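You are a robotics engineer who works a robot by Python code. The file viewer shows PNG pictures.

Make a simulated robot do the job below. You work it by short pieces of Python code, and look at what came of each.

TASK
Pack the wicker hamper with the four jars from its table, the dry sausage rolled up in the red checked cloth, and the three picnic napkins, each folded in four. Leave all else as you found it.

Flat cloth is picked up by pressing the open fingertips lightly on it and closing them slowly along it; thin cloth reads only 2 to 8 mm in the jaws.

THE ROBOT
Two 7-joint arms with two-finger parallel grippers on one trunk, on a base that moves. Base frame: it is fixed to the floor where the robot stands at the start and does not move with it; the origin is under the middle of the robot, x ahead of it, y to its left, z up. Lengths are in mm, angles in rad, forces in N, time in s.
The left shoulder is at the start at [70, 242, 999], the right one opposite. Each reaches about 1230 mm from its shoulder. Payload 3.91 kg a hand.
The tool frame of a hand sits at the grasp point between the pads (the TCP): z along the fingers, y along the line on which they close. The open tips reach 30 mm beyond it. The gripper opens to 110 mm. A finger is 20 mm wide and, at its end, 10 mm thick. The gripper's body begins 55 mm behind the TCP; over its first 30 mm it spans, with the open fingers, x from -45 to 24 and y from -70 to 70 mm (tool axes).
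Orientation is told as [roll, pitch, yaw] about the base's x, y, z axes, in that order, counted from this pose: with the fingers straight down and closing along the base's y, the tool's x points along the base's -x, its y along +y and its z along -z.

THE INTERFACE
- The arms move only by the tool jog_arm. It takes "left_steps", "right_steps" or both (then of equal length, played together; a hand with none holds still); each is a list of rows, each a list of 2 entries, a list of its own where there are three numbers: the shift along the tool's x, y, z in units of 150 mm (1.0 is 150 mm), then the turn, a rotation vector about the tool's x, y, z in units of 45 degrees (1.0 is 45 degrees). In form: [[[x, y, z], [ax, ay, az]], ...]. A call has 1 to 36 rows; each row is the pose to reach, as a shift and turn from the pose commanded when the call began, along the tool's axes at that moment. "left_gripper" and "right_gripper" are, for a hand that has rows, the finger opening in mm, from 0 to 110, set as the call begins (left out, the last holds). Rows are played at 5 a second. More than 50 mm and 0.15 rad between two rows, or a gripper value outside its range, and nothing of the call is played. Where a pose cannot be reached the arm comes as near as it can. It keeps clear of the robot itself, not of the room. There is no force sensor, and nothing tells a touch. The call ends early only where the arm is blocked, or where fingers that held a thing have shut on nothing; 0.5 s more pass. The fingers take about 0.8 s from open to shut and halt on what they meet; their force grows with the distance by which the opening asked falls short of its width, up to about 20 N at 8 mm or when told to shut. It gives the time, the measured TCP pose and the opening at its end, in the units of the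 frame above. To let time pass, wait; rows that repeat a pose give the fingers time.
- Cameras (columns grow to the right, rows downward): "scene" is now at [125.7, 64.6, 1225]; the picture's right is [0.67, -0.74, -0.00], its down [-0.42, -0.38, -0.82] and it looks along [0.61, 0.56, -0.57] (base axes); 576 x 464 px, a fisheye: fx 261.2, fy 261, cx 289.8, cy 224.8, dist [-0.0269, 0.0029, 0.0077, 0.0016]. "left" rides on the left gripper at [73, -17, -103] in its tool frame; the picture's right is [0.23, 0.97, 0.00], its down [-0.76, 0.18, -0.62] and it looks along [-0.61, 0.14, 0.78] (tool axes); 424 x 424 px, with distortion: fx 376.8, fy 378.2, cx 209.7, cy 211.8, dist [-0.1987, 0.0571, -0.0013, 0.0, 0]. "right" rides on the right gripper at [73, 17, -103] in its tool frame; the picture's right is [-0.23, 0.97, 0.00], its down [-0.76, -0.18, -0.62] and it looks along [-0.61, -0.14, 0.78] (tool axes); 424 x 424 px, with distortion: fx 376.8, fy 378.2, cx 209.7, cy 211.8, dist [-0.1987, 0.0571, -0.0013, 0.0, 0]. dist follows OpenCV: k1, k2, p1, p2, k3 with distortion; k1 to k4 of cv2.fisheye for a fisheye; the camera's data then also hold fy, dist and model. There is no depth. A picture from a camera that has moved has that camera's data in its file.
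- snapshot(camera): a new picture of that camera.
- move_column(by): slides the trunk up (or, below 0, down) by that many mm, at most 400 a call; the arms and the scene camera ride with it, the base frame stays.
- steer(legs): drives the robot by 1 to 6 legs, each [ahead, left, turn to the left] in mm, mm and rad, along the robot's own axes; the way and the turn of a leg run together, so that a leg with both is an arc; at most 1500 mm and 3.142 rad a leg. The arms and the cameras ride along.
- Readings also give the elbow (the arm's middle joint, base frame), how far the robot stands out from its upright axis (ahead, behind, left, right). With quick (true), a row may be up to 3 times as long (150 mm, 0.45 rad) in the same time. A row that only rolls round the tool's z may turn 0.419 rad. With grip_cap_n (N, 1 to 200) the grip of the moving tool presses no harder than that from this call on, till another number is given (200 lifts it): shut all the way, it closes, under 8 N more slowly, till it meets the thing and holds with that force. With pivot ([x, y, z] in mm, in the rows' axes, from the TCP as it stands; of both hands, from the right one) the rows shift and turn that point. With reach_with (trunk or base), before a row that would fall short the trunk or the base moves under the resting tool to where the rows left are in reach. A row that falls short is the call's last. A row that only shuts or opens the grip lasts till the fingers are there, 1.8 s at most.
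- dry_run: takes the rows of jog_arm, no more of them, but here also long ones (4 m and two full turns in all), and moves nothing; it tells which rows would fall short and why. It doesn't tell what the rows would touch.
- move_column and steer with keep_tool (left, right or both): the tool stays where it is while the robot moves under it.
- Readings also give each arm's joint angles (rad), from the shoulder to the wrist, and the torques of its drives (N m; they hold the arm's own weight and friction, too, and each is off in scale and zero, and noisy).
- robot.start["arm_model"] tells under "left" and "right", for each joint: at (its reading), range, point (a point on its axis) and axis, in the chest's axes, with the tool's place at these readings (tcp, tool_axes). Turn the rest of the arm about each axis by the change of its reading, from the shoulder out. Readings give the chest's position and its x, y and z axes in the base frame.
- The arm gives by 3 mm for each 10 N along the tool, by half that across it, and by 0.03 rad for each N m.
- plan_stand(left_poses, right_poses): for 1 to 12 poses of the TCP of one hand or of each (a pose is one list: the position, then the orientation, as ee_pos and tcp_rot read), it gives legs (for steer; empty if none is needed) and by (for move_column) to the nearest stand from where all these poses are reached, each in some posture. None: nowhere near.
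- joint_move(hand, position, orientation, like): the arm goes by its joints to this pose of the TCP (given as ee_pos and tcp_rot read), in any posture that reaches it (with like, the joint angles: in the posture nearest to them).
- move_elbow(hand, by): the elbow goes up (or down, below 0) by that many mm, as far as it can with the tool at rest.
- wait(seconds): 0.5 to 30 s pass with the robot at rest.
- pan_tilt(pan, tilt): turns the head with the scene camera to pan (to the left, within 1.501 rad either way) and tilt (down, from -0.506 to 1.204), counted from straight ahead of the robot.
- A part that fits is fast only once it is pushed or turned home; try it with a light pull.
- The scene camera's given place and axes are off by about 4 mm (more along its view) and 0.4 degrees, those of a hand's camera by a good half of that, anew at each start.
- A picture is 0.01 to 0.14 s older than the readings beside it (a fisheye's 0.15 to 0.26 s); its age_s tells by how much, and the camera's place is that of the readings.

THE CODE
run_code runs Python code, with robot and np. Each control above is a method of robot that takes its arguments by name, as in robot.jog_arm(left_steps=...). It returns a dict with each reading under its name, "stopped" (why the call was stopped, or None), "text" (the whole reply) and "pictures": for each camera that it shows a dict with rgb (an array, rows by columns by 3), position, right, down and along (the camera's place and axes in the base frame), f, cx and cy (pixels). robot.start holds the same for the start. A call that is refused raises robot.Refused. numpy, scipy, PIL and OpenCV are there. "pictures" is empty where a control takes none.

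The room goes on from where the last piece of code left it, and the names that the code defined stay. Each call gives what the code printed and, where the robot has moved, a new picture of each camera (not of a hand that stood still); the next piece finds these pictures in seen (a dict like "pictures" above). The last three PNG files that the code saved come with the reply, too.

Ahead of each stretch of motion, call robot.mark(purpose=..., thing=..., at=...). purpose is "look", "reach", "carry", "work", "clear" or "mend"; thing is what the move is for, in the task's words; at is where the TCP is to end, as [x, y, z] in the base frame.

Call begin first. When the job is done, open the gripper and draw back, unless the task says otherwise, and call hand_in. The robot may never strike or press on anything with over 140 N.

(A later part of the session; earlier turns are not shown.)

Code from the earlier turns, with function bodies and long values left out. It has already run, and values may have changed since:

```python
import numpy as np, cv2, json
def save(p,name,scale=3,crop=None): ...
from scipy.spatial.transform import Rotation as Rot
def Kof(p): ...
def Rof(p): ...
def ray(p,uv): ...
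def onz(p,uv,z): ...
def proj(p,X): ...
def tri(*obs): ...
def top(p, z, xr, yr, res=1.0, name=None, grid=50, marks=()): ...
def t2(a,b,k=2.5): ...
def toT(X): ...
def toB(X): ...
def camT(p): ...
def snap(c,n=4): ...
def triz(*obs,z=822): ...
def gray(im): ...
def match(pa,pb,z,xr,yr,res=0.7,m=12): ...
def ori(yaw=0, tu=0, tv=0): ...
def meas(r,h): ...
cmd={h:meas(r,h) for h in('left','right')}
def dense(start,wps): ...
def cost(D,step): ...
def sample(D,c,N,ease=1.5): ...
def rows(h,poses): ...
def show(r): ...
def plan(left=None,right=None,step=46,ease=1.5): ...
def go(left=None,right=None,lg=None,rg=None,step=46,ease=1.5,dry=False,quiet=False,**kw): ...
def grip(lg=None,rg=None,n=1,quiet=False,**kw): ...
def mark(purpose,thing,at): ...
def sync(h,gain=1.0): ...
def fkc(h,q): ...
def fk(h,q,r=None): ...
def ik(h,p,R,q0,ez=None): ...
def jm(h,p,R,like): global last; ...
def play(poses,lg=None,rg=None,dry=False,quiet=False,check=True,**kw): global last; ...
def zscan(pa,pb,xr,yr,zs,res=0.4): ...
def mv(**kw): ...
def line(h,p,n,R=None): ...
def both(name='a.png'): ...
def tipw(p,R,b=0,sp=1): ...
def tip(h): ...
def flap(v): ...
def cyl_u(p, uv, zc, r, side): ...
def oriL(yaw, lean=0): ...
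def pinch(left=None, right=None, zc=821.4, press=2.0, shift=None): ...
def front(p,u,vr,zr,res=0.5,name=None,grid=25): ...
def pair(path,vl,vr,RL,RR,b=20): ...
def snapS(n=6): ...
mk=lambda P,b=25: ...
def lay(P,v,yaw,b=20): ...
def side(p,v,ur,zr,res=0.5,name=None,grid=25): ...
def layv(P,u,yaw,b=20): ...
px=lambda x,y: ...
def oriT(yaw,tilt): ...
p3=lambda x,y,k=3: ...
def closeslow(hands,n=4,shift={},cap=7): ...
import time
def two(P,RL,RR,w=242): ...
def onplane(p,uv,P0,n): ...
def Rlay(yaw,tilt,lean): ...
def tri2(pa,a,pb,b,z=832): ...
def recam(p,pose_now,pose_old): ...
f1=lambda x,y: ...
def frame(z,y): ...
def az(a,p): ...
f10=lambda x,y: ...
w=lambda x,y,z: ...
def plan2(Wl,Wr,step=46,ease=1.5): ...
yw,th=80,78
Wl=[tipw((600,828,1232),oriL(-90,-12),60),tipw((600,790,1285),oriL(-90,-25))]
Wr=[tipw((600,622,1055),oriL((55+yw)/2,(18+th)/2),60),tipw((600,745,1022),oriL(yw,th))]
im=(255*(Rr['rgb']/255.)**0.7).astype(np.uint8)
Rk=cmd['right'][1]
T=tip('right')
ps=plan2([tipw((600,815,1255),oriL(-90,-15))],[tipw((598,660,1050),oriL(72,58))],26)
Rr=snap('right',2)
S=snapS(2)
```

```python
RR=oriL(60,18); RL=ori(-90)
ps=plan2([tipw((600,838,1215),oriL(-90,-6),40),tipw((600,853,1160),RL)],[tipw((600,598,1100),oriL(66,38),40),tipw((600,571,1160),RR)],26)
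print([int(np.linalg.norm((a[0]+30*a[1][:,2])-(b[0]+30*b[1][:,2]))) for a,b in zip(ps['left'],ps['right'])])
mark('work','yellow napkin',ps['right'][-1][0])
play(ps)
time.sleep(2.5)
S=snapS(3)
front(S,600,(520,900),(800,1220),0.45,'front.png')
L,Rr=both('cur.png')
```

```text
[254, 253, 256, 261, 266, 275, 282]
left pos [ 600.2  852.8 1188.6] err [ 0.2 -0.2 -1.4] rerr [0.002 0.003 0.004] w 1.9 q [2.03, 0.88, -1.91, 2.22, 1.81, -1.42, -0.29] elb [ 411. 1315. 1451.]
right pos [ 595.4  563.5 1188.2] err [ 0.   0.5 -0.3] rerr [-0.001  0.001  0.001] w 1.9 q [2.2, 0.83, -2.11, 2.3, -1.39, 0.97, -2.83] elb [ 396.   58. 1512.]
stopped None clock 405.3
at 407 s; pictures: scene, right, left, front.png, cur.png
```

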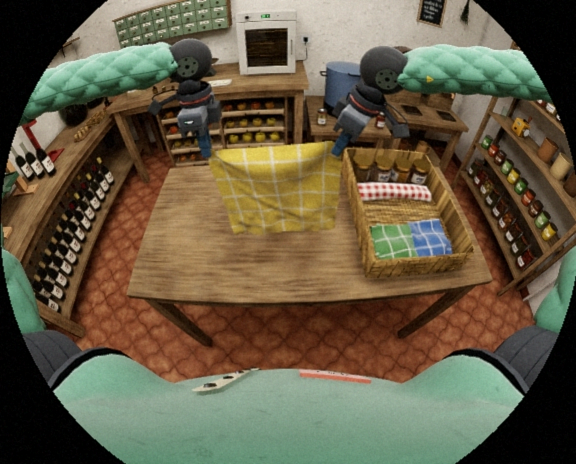

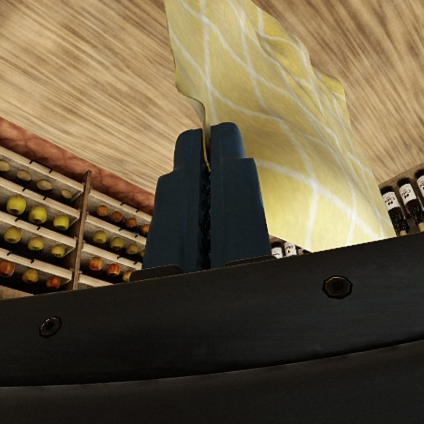

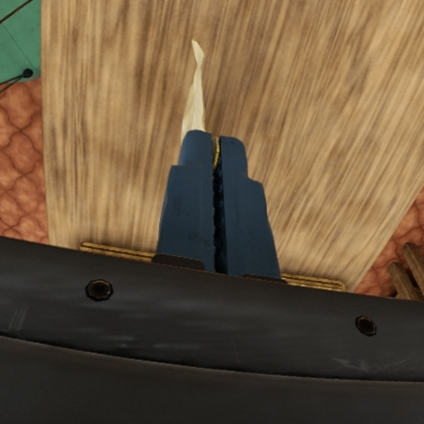

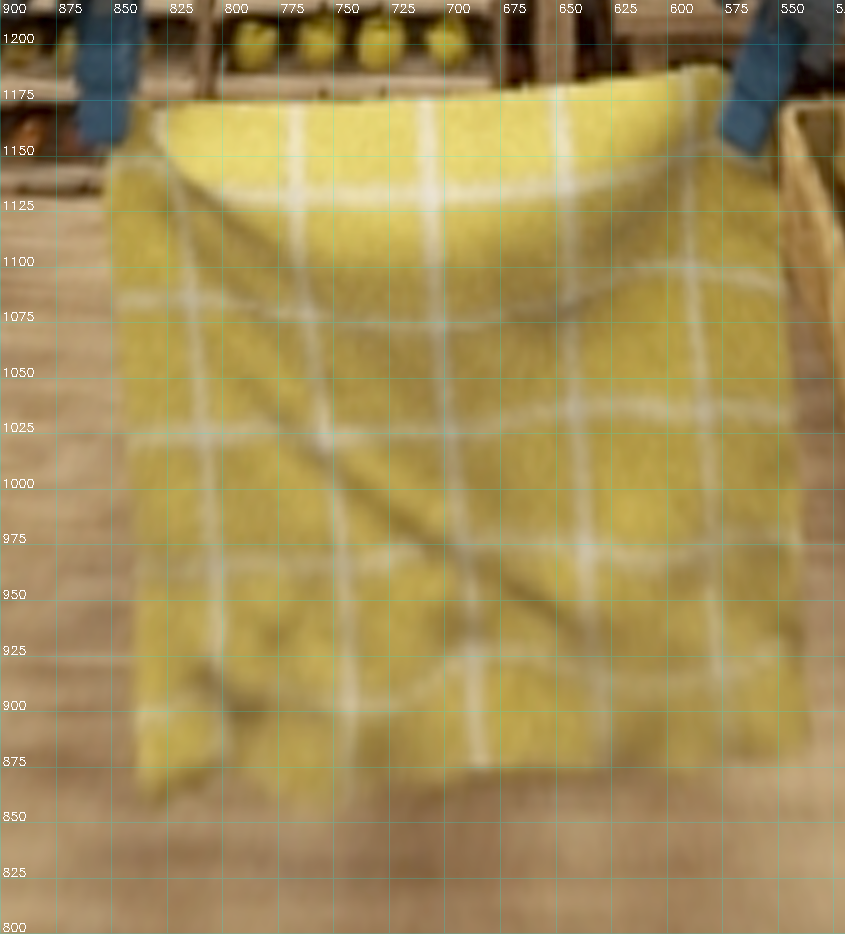

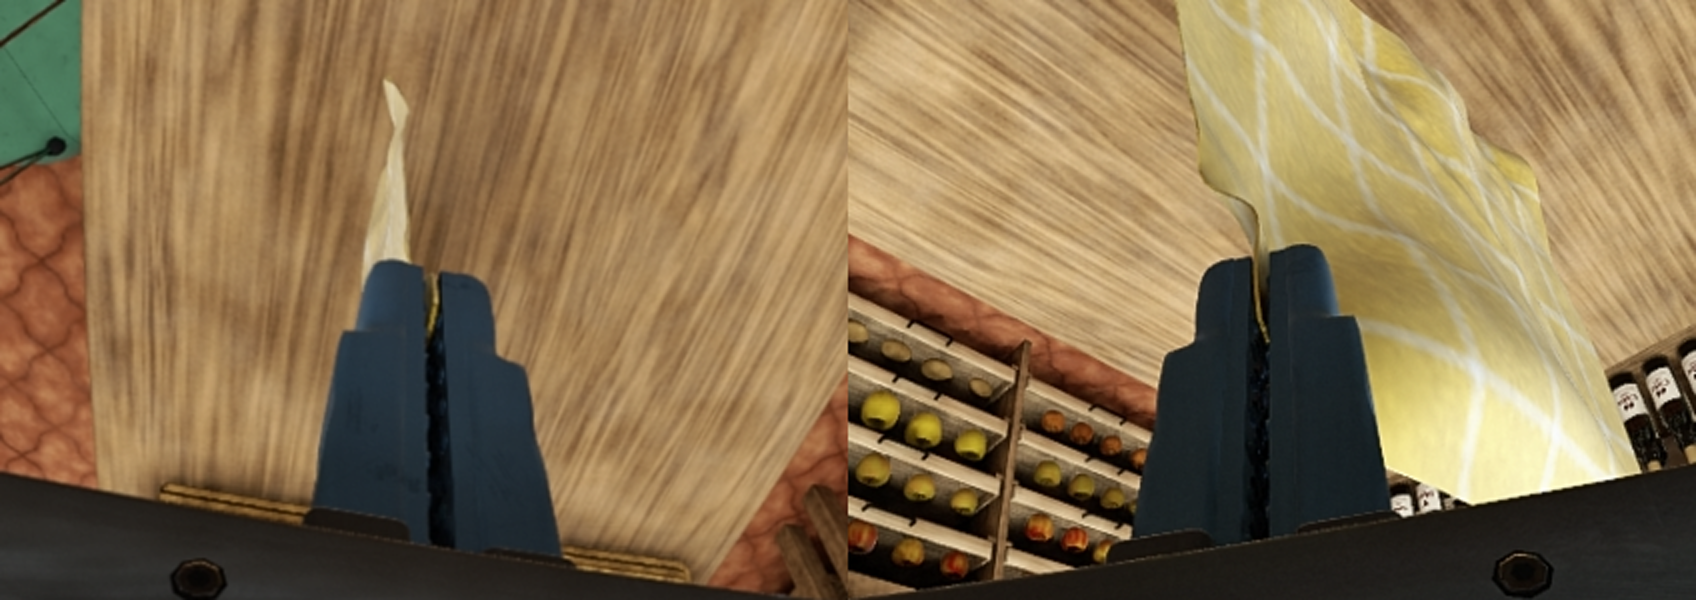

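```python
def tu(R,a): return Rot.from_euler('y',-a,degrees=True).as_matrix()@R   # fingers lean toward +u by a
RR=oriL(50,15); RL=ori(-90)
P=[(604,1120,0),(655,1085,-5),(830,935,-5)]
VL,VR=857,570
mk=lambda v,R,dz,P:[tipw((p[0],v,p[1]+dz),tu(R,p[2]),20 if i<len(P)-1 else 0) for i,p in enumerate(P)]
P2=[(770,945,15),(700,905,35),(655,840,45)]
ps=plan2(mk(VL,RL,2,P+P2),mk(VR,RR,-4,P+P2),26); play(ps,dry=True)
ps=plan2(mk(VL,RL,2,P),mk(VR,RR,-4,P),26)
mark('work','yellow napkin',ps['right'][-1][0])
play(ps)
S=snapS(4)
top(S,823,(560,950),(500,950),0.5,'top.png')
L,Rr=both('cur.png')
```

```text
23 right hand would fall short: row 20, 21, 22, 23 (row 20: joint 5 at its end (1 is at the shoulder); short by 7.0 mm and 0.017 rad; another posture of the arm reaches the last pose; with reach_with the robot looks for a place from which the rows are in reach)
left pos [831.2 857.3 965.6] err [-1.5  0.3 -1.3] rerr [-0.002  0.002  0.004] w 1.9 q [1.69, 0.64, -2.0, 1.61, 1.73, -1.26, -0.65] elb [ 527. 1213. 1336.]
right pos [826.4 563.7 960.3] err [-1.1 -0.4 -0. ] rerr [-0.004 -0.003  0.001] w 1.9 q [1.66, 0.63, -1.96, 1.69, -1.52, 1.01, -2.98] elb [ 526.  141. 1323.]
stopped None clock 410.1
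at 410 s; pictures: scene, right, left, top.png, cur.png
```

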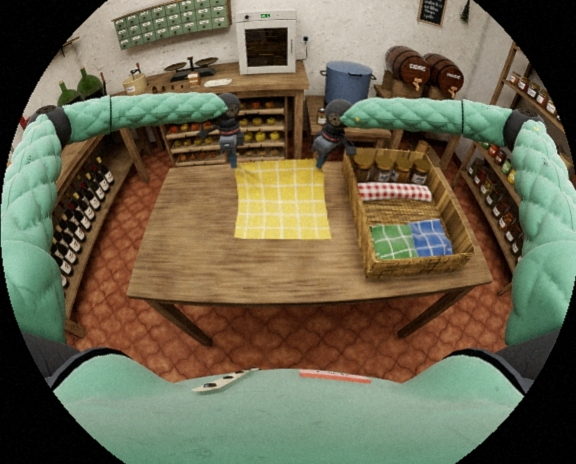

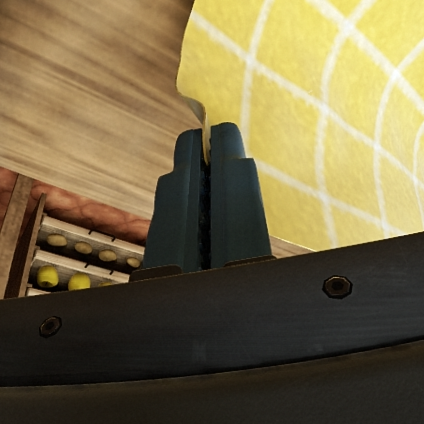

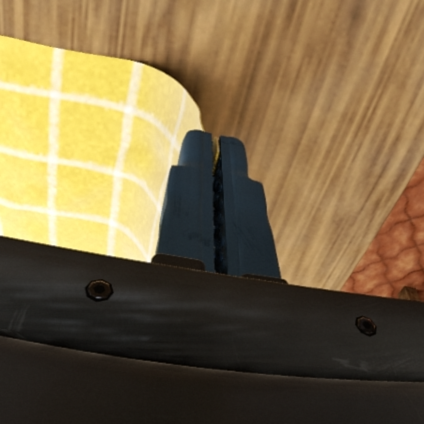

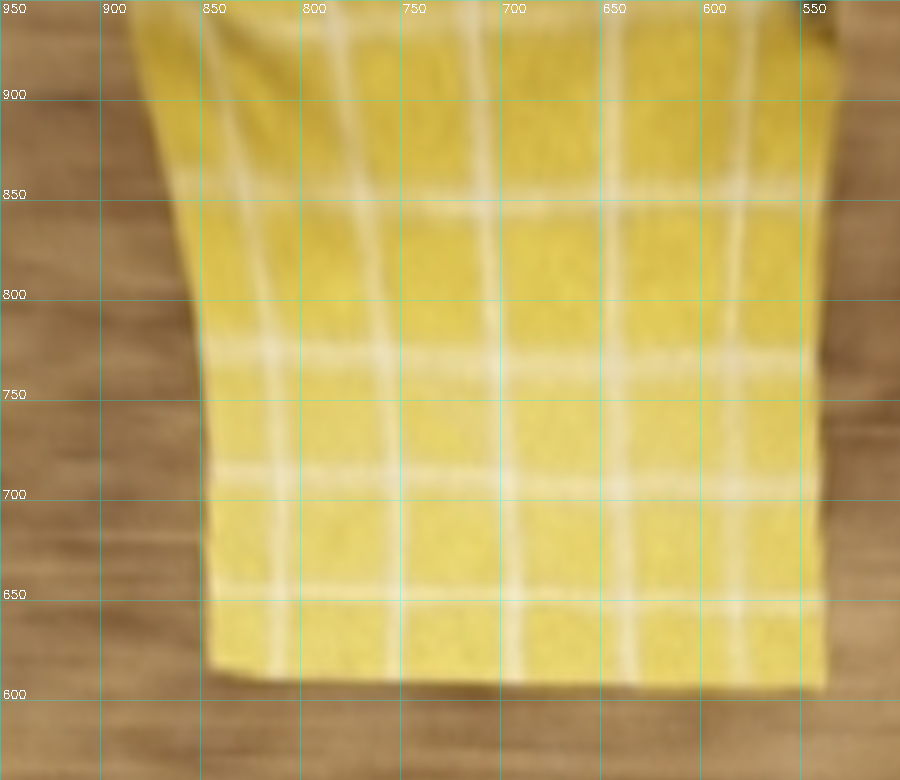

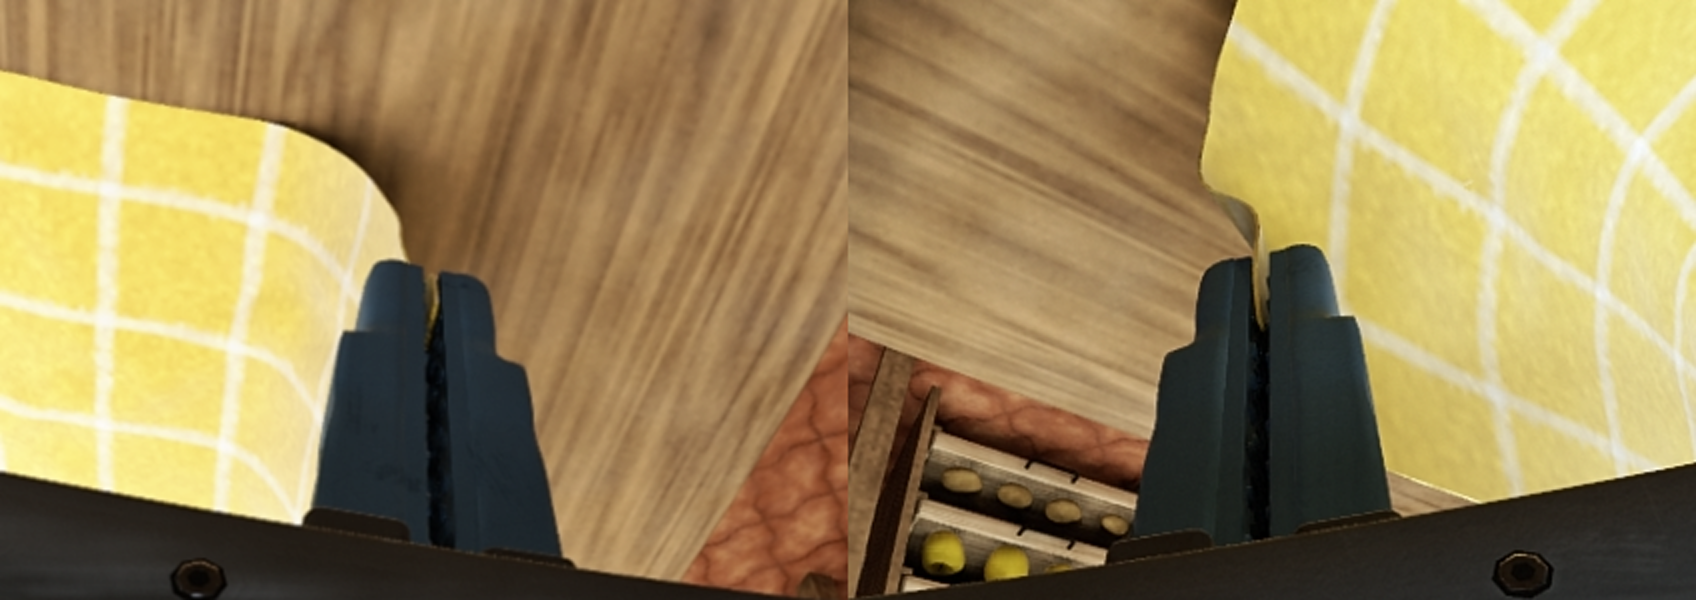

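```python
print('left edge',onz(L,(60,49),822).round(1),'right edge',onz(Rr,((1232-848)/2,10),822).round(1))
def campts(p,R): return np.array([p+R@np.array(c,float) for c in [(73,17,-103),(100,30,-110),(100,5,-110),(100,30,-145),(100,5,-145),(24,70,-55),(24,-70,-55),(-45,70,-55),(-45,-70,-55)]])
for yw,ln,tl in [(75,20,40),(65,20,35),(85,20,40),(75,25,30)]:
    Re=tu(oriL(yw,ln),tl)
    W=[tipw((790,640,945),tu(oriL(50,ln),10),20),tipw((700,632,905),tu(oriL((50+yw)/2,ln),tl*0.75),20),tipw((635,627,838),Re)]
    print(yw,ln,tl,campts(W[-1][0],Re).min(0).round()); go(right=W,dry=True)
```

```text
left edge [717.7 845.1 822. ] right edge [815.9 558.4 822. ]
75 20 40 [499. 480. 841.]
9 right hand would fall short: row 8, 9 (row 8: joint 5, 7 at its end (1 is at the shoulder); short by 12.0 mm and 0.035 rad; another posture of the arm reaches the last pose; with reach_with the robot looks for a place from which the rows are in reach)
65 20 35 [485. 490. 848.]
8 right hand would fall short: row 7, 8 (row 7: joint 5 at its end (1 is at the shoulder); short by 7.0 mm and 0.017 rad; another posture of the arm reaches the last pose; with reach_with the robot looks for a place from which the rows are in reach)
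85 20 40 [518. 474. 845.]
10 right hand would fall short: row 10 (row 10: joint 5, 7 at its end (1 is at the shoulder); short by 15.0 mm and 0.052 rad; another posture of the arm reaches the last pose; with reach_with the robot looks for a place from which the rows are in reach)
75 25 30 [515. 469. 855.]
9 every row is in reach
at 410 s; pictures: scene
```

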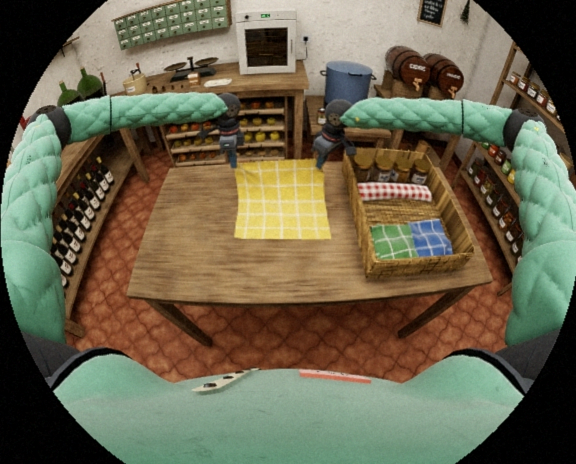

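```python
RR=oriL(46,22)
def mk2(v,R,dz,P): return [tipw((p[0],v+p[3],p[1]+dz),tu(R,p[2]),p[4]) for p in P]
P=[(690,1075,0,5,25),(625,1140,0,40,20),(622,1140,0,75,12),(628,1118,0,75,15),(680,1085,-5,75,20),(850,940,0,75,0)]
ps=plan2(mk2(857,RL,7,P),mk2(570,RR,-9,P),28)
mark('mend','yellow napkin',ps['right'][-1][0])
play(ps)
S=snapS(4)
top(S,823,(580,950),(580,1000),0.5,'top.png')
L,Rr=both('cur.png')
```

```text
left pos [848.7 932.7 975.4] err [-1.3  0.7 -1.6] rerr [-0.004  0.003  0.004] w 1.9 q [1.72, 0.74, -2.02, 1.62, 1.67, -1.21, -0.73] elb [ 495. 1258. 1344.]
right pos [841.8 637.1 958.3] err [-0.4  0.2 -0.5] rerr [-0.001  0.001  0.004] w 1.9 q [1.64, 0.56, -1.95, 1.71, -1.73, 0.86, -2.73] elb [ 547.  176. 1315.]
stopped None clock 415.7
at 416 s; pictures: scene, right, left, top.png, cur.png
```

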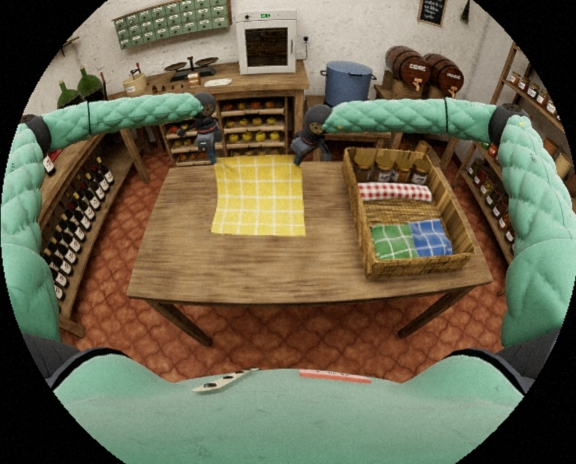

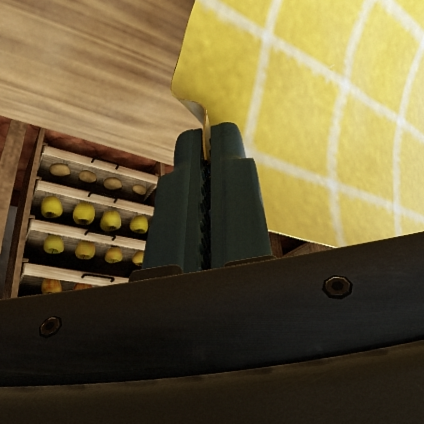

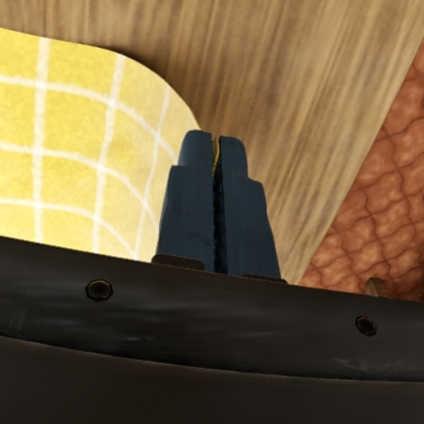

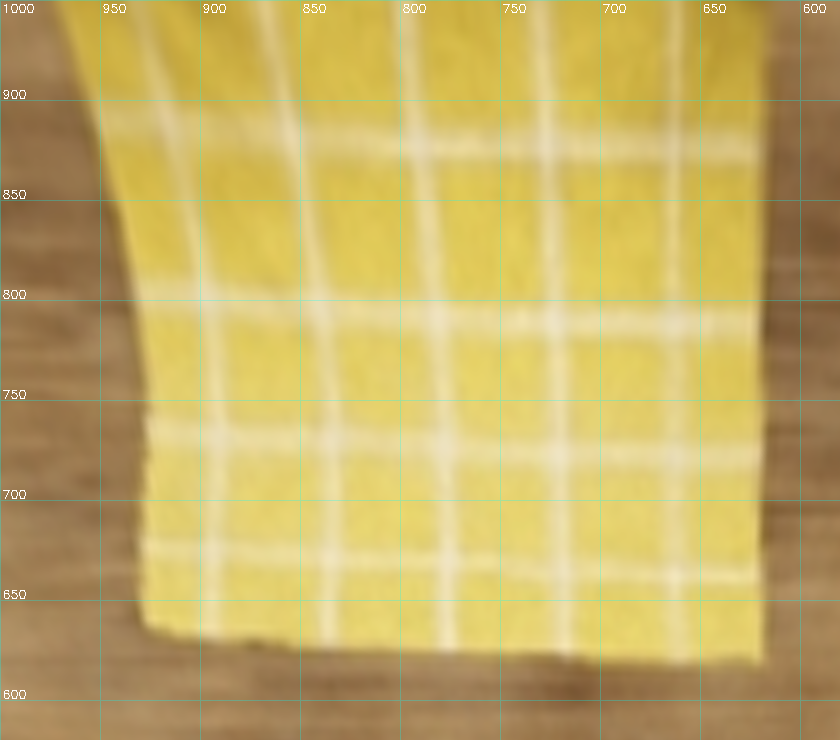

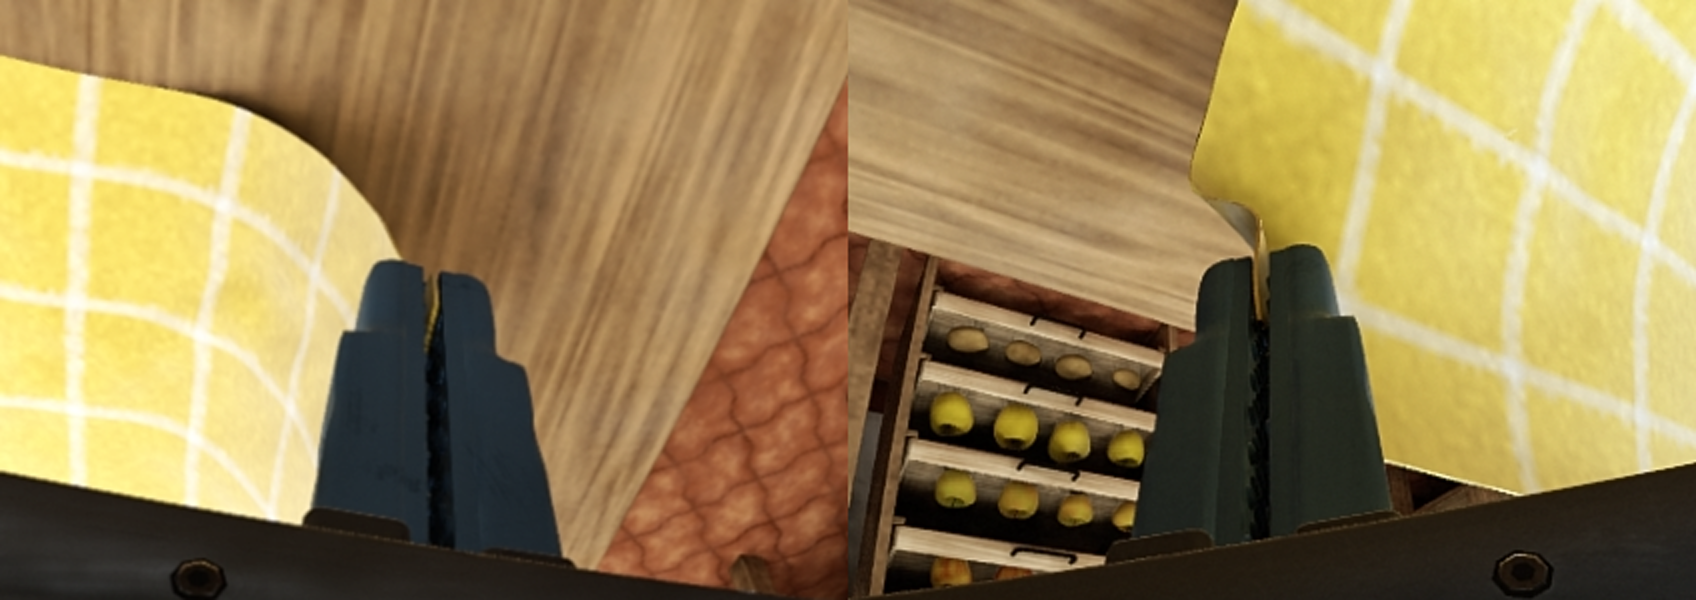

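```python
Re=tu(oriL(72,22),30); Le=tu(RL,38)
Dt=Re@np.array([8,0,-19.]); eR=np.array([622-Dt[0],619-Dt[1],836]); print(eR, campts(eR-30*Re[:,2],Re).min(0).round())
Wr=[tipw((785,640,940),tu(oriL(52,22),8),25),tipw((708,eR[1]+2,918),tu(oriL(62,22),20),25),tipw((eR[0]+14,eR[1],865),tu(oriL(70,22),28),15),tipw(eR,Re,0,0.6)]
Wl=[tipw((795,926,950),tu(RL,8),25),tipw((722,920,924),tu(RL,22),25),tipw((667,918,867),tu(RL,34),15),tipw((652,918,836),Le,0,0.6)]
ps=plan2(Wl,Wr,22)
print([int(np.linalg.norm((a[0]+30*a[1][:,2])-(b[0]+30*b[1][:,2]))) for a,b in zip(ps['left'],ps['right'])])
mark('work','yellow napkin',ps['right'][-1][0])
play(ps)
S=snapS(4)
top(S,823,(560,860),(560,1000),0.5,'top.png')
L,Rr=both('cur.png')
```

```text
[633.19962601 632.82360277 836.        ] [504. 484. 855.]
[287, 287, 286, 286, 286, 285, 285, 285, 285, 285, 285, 285, 285, 285, 285]
left pos [632.5 918.4 859.1] err [-1.   0.4 -0.5] rerr [-0.002  0.002  0.006] w 1.9 q [1.49, 0.96, -2.15, 2.24, 0.34, -1.12, 0.19] elb [ 405. 1346. 1251.]
right pos [615.6 622.2 858.4] err [-0.7  0.1  0. ] rerr [ 0.002 -0.001 -0.002] w 1.9 q [1.41, 0.73, -2.08, 2.22, -2.88, 0.94, -2.46] elb [ 487.   99. 1213.]
stopped None clock 419.9
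at 420 s; pictures: scene, right, left, top.png, cur.png
```

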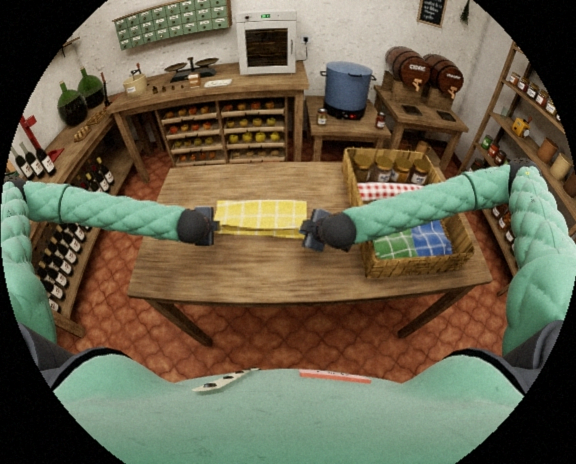

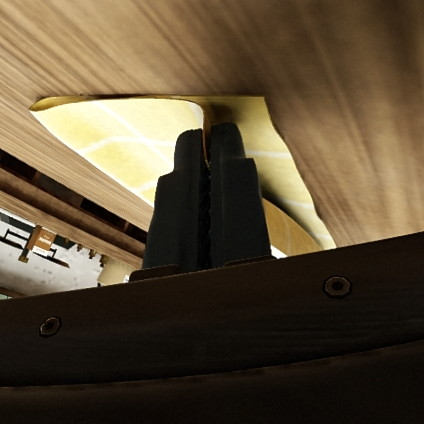

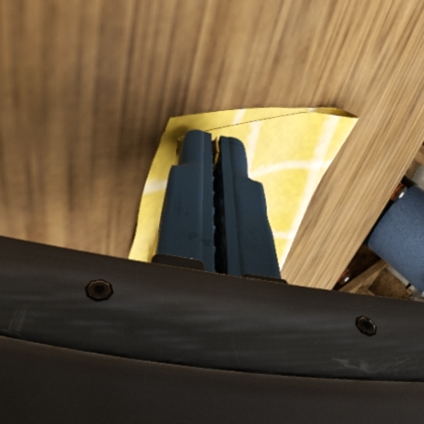

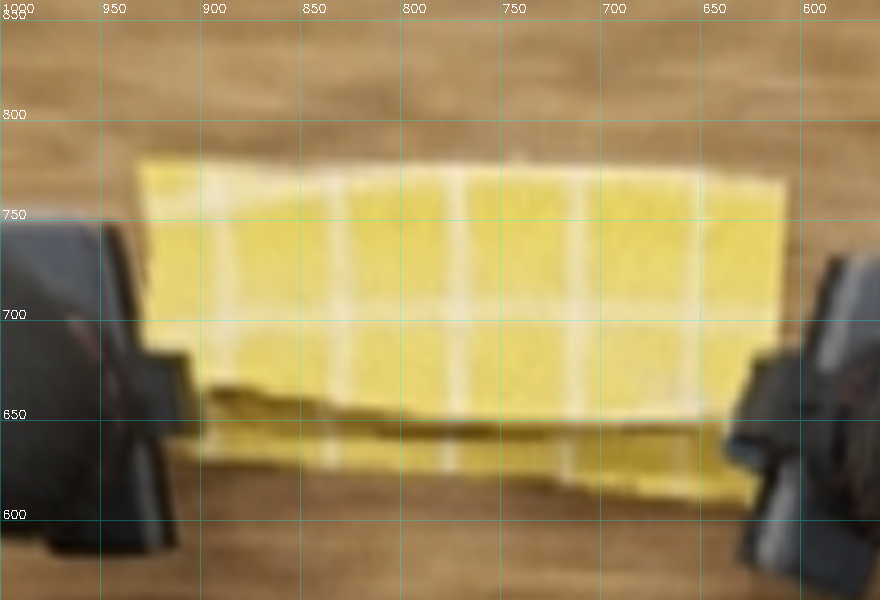

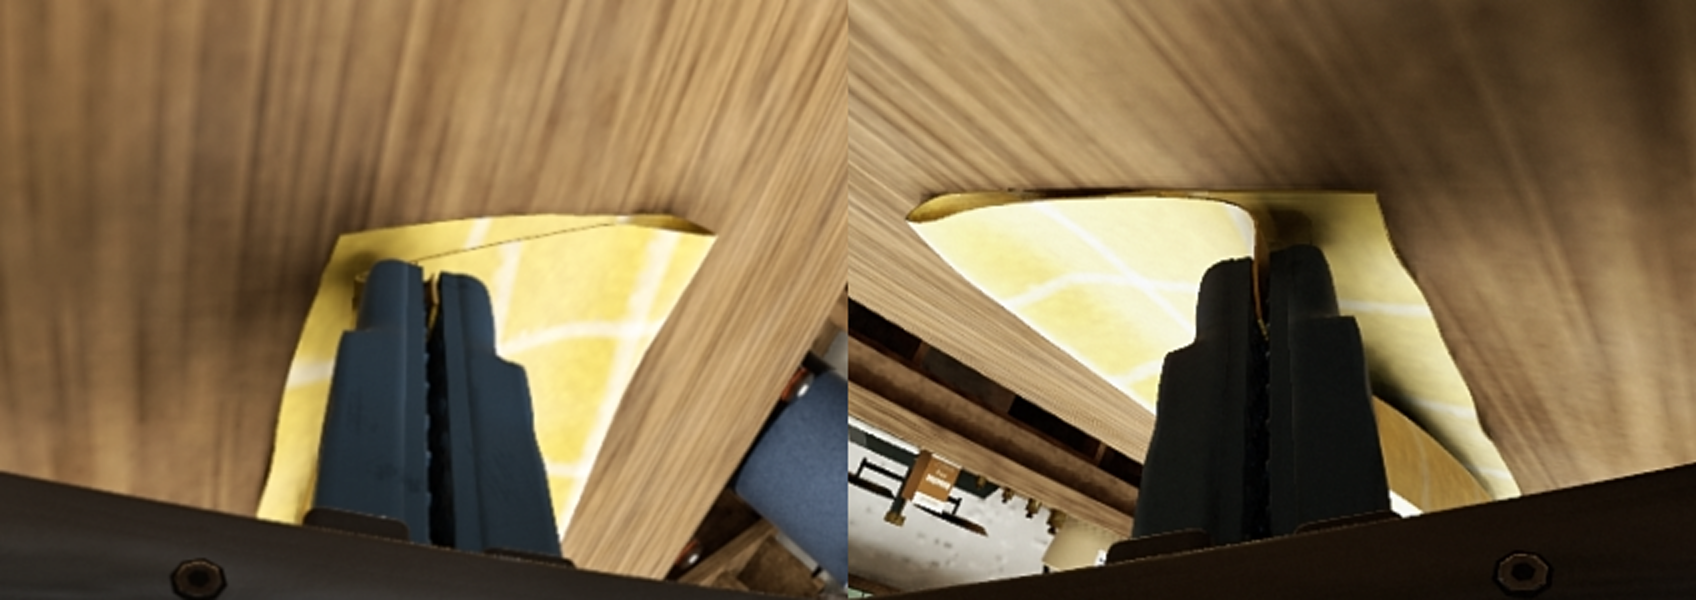

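```python
print('L corner',onz(L,(169,118),822).round(1),'fold',[onz(L,(356,116),z).round(1) for z in (824,828,832)])
print('R corner',onz(Rr,(265,97),822).round(1),'fold',[onz(Rr,(30,107.5),z).round(1) for z in (824,828,832)])
print(tri((L,(356,116)),(S,tuple(proj(S,[780,931,823])))),tri((Rr,(30,107.5)),(S,tuple(proj(S,[768,607,823])))))
save(L,'l.png',5,(120,80,370,270)); save((255*(Rr['rgb']/255.)**1.3).astype(np.uint8),'r.png',4,(10,70,350,270))
```

```text
L corner [637.7 927.5 822. ] fold [array([784. , 917.7, 824. ]), array([775.3, 920.5, 828. ]), array([766.6, 923.3, 832. ])]
R corner [605.7 615.7 822. ] fold [array([767.8, 612.1, 824. ]), array([754.6, 607. , 828. ]), array([741.3, 602. , 832. ])]
(array([766.9, 924.8, 834. ]), [2.4, 2.4]) (array([763.3, 608.7, 826.4]), [1.7, 1.7])
at 420 s; pictures: l.png, r.png
```

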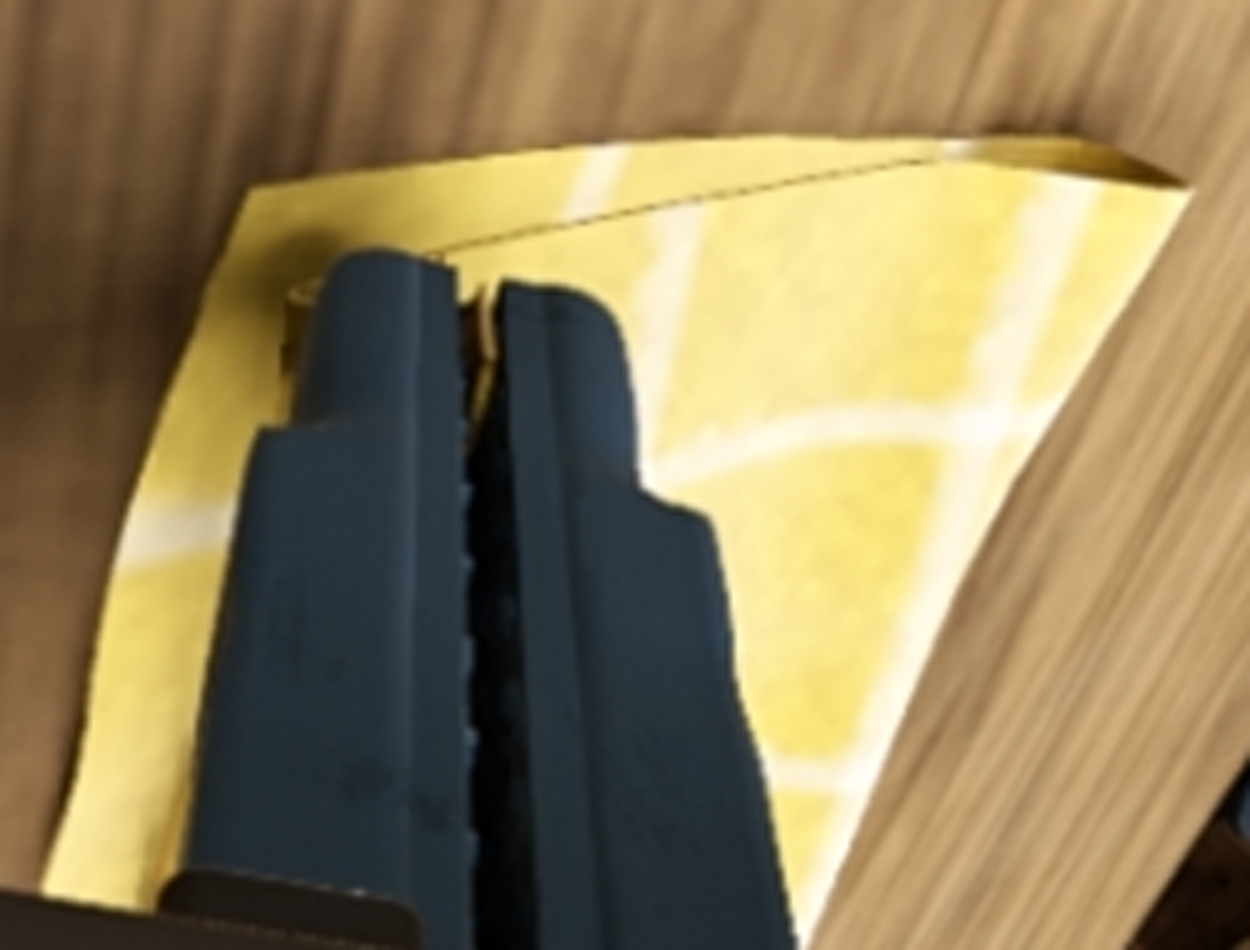

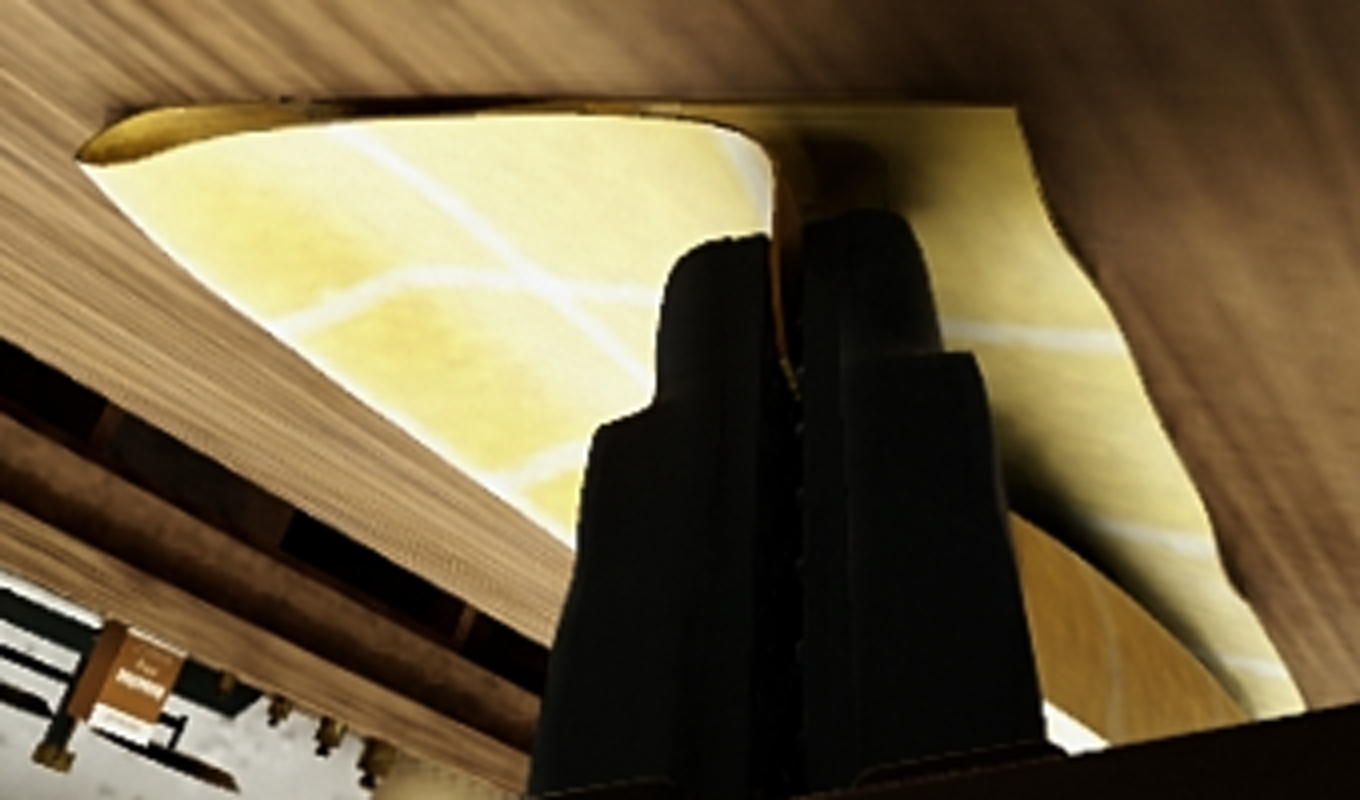

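```python
Wr=[tipw((665,634,880),tu(oriL(66,22),24),20),tipw((760,634,935),tu(oriL(52,22),5),25),tipw((840,634,930),tu(oriL(46,22),-5),25),tipw((880,634,893),tu(oriL(44,22),-10))]
Wl=[tipw((680,920,882),tu(RL,28),20),tipw((770,922,940),tu(RL,5),25),tipw((850,923,935),tu(RL,-8),25),tipw((892,923,897),tu(RL,-15))]
ps=plan2(Wl,Wr,28)
mark('mend','yellow napkin',ps['right'][-1][0])
play(ps)
S=snapS(4)
top(S,823,(580,980),(580,1000),0.5,'top.png')
L,Rr=both('cur.png')
```

```text
left pos [898.9 923.4 925.9] err [-0.9  0.4 -0.1] rerr [-0.002 -0.002  0.002] w 1.9 q [1.62, 0.57, -2.02, 1.28, 1.9, -1.38, -0.94] elb [ 547. 1183. 1305.]
right pos [875.9 626.6 921.8] err [-0.9  0.4  0. ] rerr [-0.001  0.     0.003] w 1.9 q [1.57, 0.51, -1.92, 1.52, -1.5, 0.94, -2.91] elb [ 559.  200. 1285.]
stopped None clock 423.0
at 423 s; pictures: scene, right, left, top.png, cur.png
```

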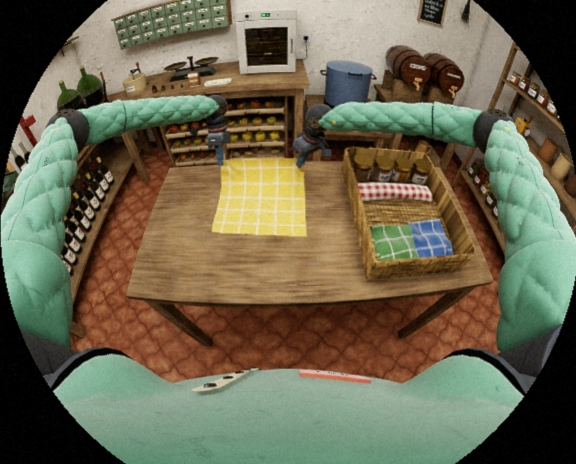

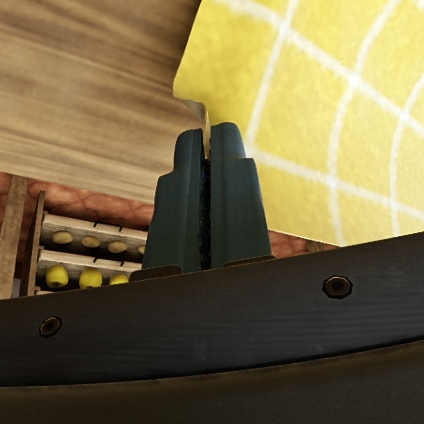

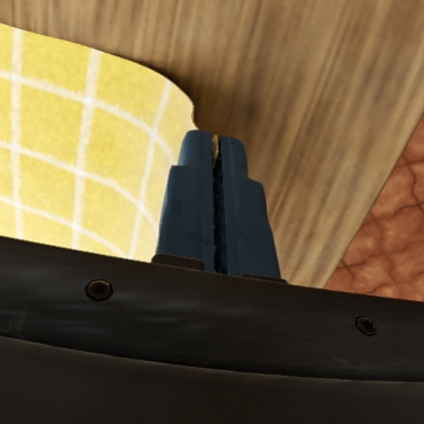

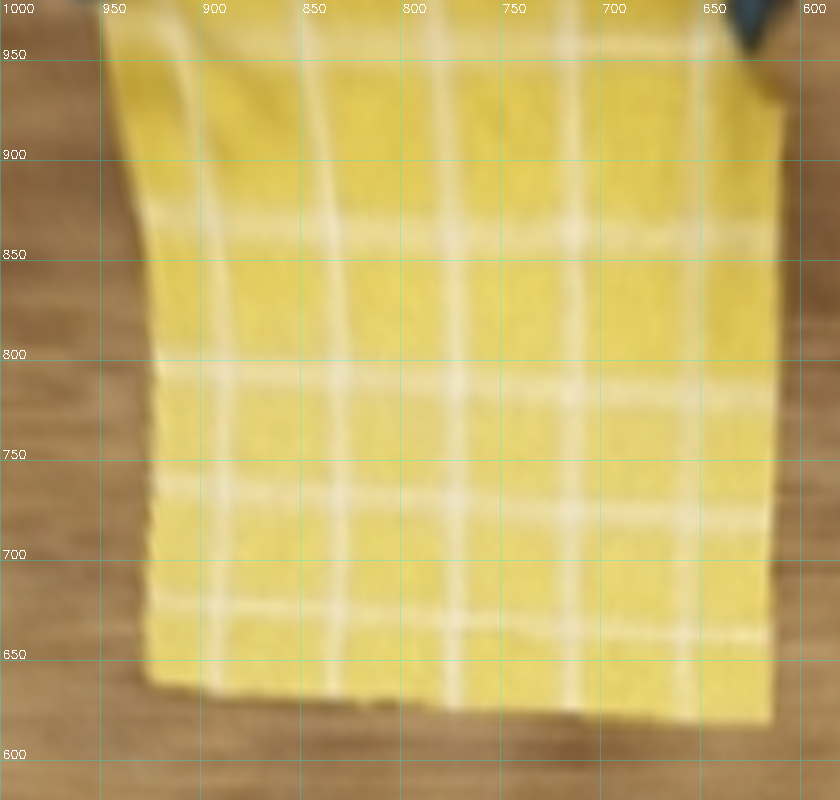

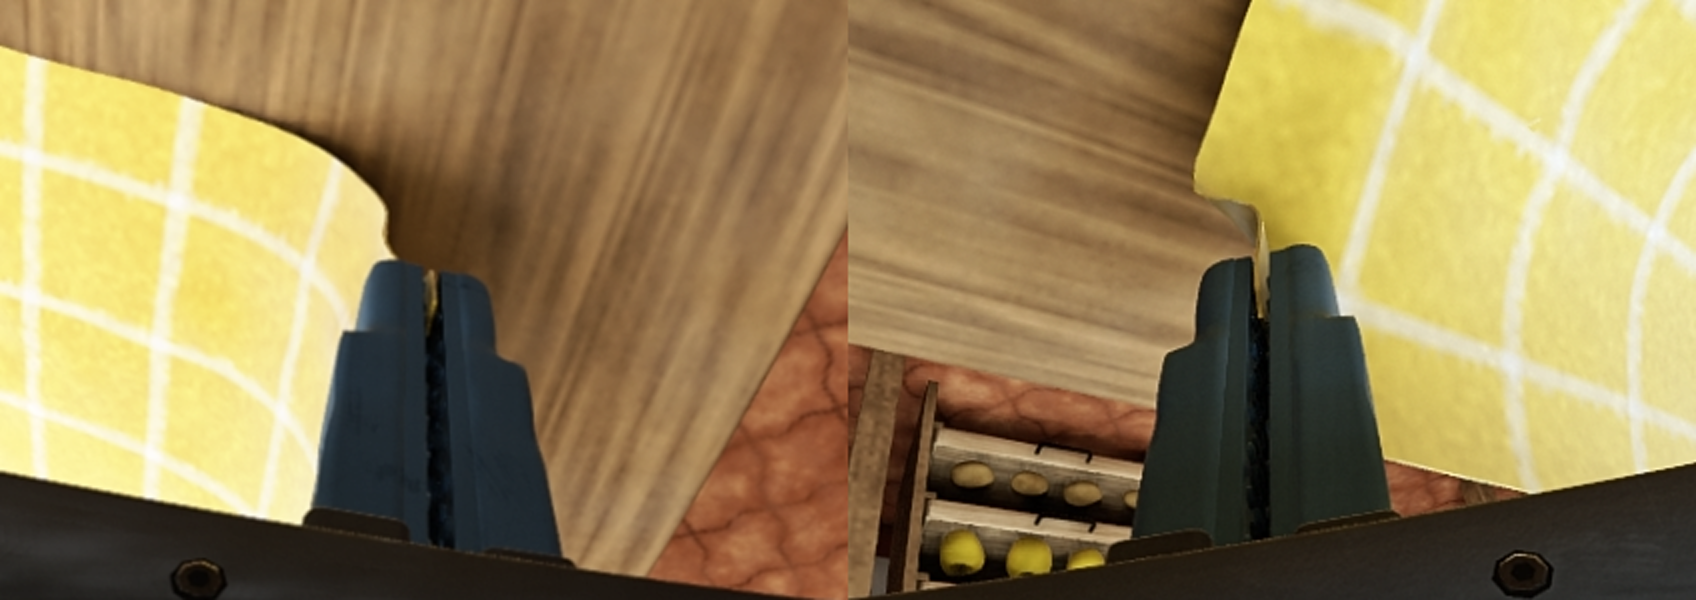

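```python
Re=tu(oriL(72,22),30); Le=tu(RL,42)
eR=np.array([633,629,837.])
Wr=[tipw((835,632,902),tu(oriL(50,22),8),25),tipw((742,630,897),tu(oriL(62,22),24),25),tipw((668,629,868),tu(oriL(72,22),30),20),tipw(eR,Re,0,0.6)]
Wl=[tipw((850,921,905),tu(RL,10),25),tipw((762,919,899),tu(RL,33),25),tipw((690,917,869),tu(RL,42),20),tipw((655,917,837),Le,0,0.6)]
ps=plan2(Wl,Wr,22)
mark('work','yellow napkin',ps['right'][-1][0])
play(ps)
S=snapS(4)
top(S,823,(560,860),(560,1000),0.5,'top.png')
L,Rr=both('cur.png')
```

```text
left pos [634.8 917.3 858.8] err [-0.1  0.3 -0.5] rerr [0.002 0.004 0.004] w 1.9 q [1.5, 0.95, -2.19, 2.25, 0.25, -1.14, 0.25] elb [ 410. 1342. 1252.]
right pos [615.6 618.6 859.4] err [-0.5  0.2  0. ] rerr [ 0.003  0.002 -0.005] w 1.9 q [1.42, 0.74, -2.08, 2.22, -2.87, 0.94, -2.46] elb [ 485.   95. 1214.]
stopped None clock 426.7
at 427 s; pictures: scene, right, left, top.png, cur.png
```

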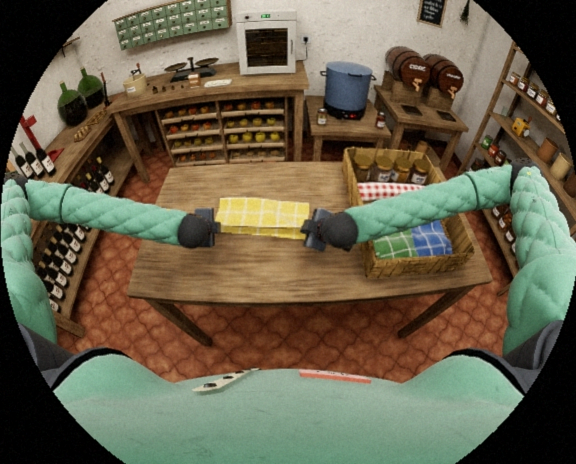

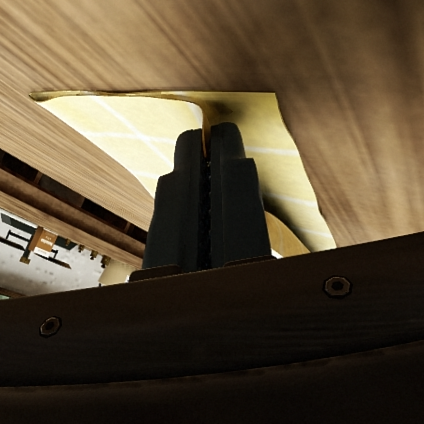

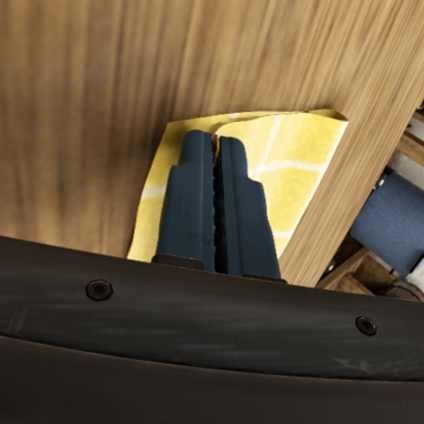

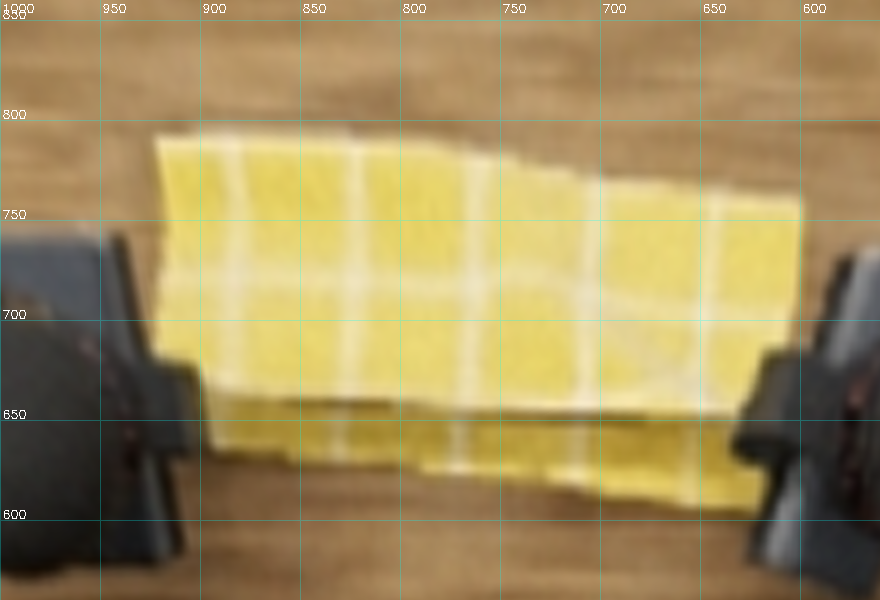

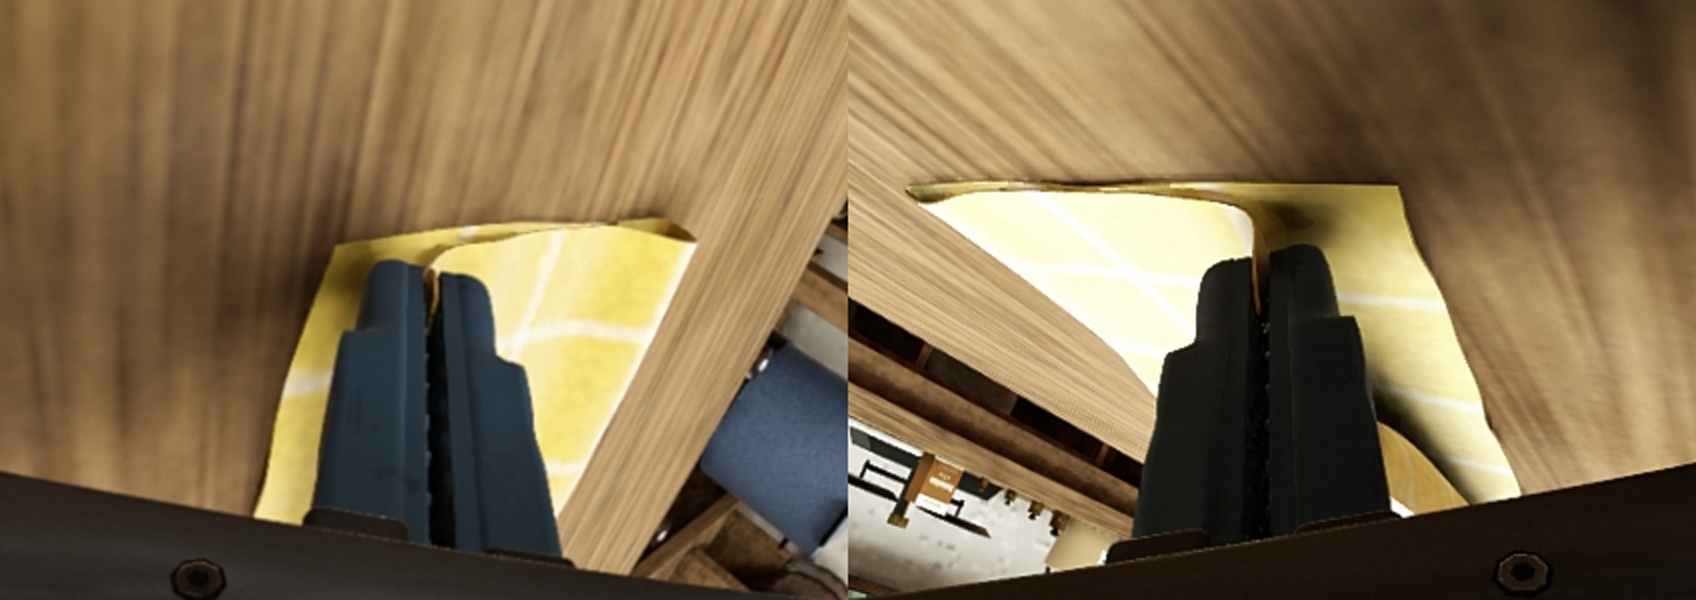

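```python
mark('clear','yellow napkin',(600,629,900))
grip(lg=14,rg=14,quiet=True)
Tl,Tr=tip('left'),tip('right')
go(left=[tipw(Tl-40*Le[:,2],Le,0,0.6)],right=[tipw(Tr+[-25,0,35],tu(oriL(72,22),26),0,0.6)],quiet=True)
mark('reach','yellow napkin',(765,763,925))
go(left=[tipw((600,960,960),tu(RL,20),50),tipw((560,1080,1080),RL)],right=[tipw((640,680,935),tu(oriL(50,10),10),40),tipw((765,763,895),ori(-2))],rg=64,lg=60)
S=snapS(3)
top(S,823,(560,860),(560,1000),0.5,'top.png')
Rr=snap('right',2)
top(Rr,824,(640,860),(580,950),0.4,'top2.png',grid=25);
```

```text
left pos [ 559.7 1080.  1110.1] err [-0.3  0.   0.1] rerr [-0.003  0.002  0.001] w 60.3 q [1.99, 1.37, -2.01, 2.29, 1.61, -1.49, -0.67] elb [ 210. 1443. 1343.]
right pos [765.5 762.6 923.8] err [ 0.5 -0.4 -1.2] rerr [-0.007  0.004  0.001] w 63.8 q [1.47, 0.31, -1.78, 1.6, -1.68, 1.34, -1.8] elb [ 593.  302. 1240.]
stopped None clock 432.2
at 432 s; pictures: scene, right, left, top.png, top2.png
```

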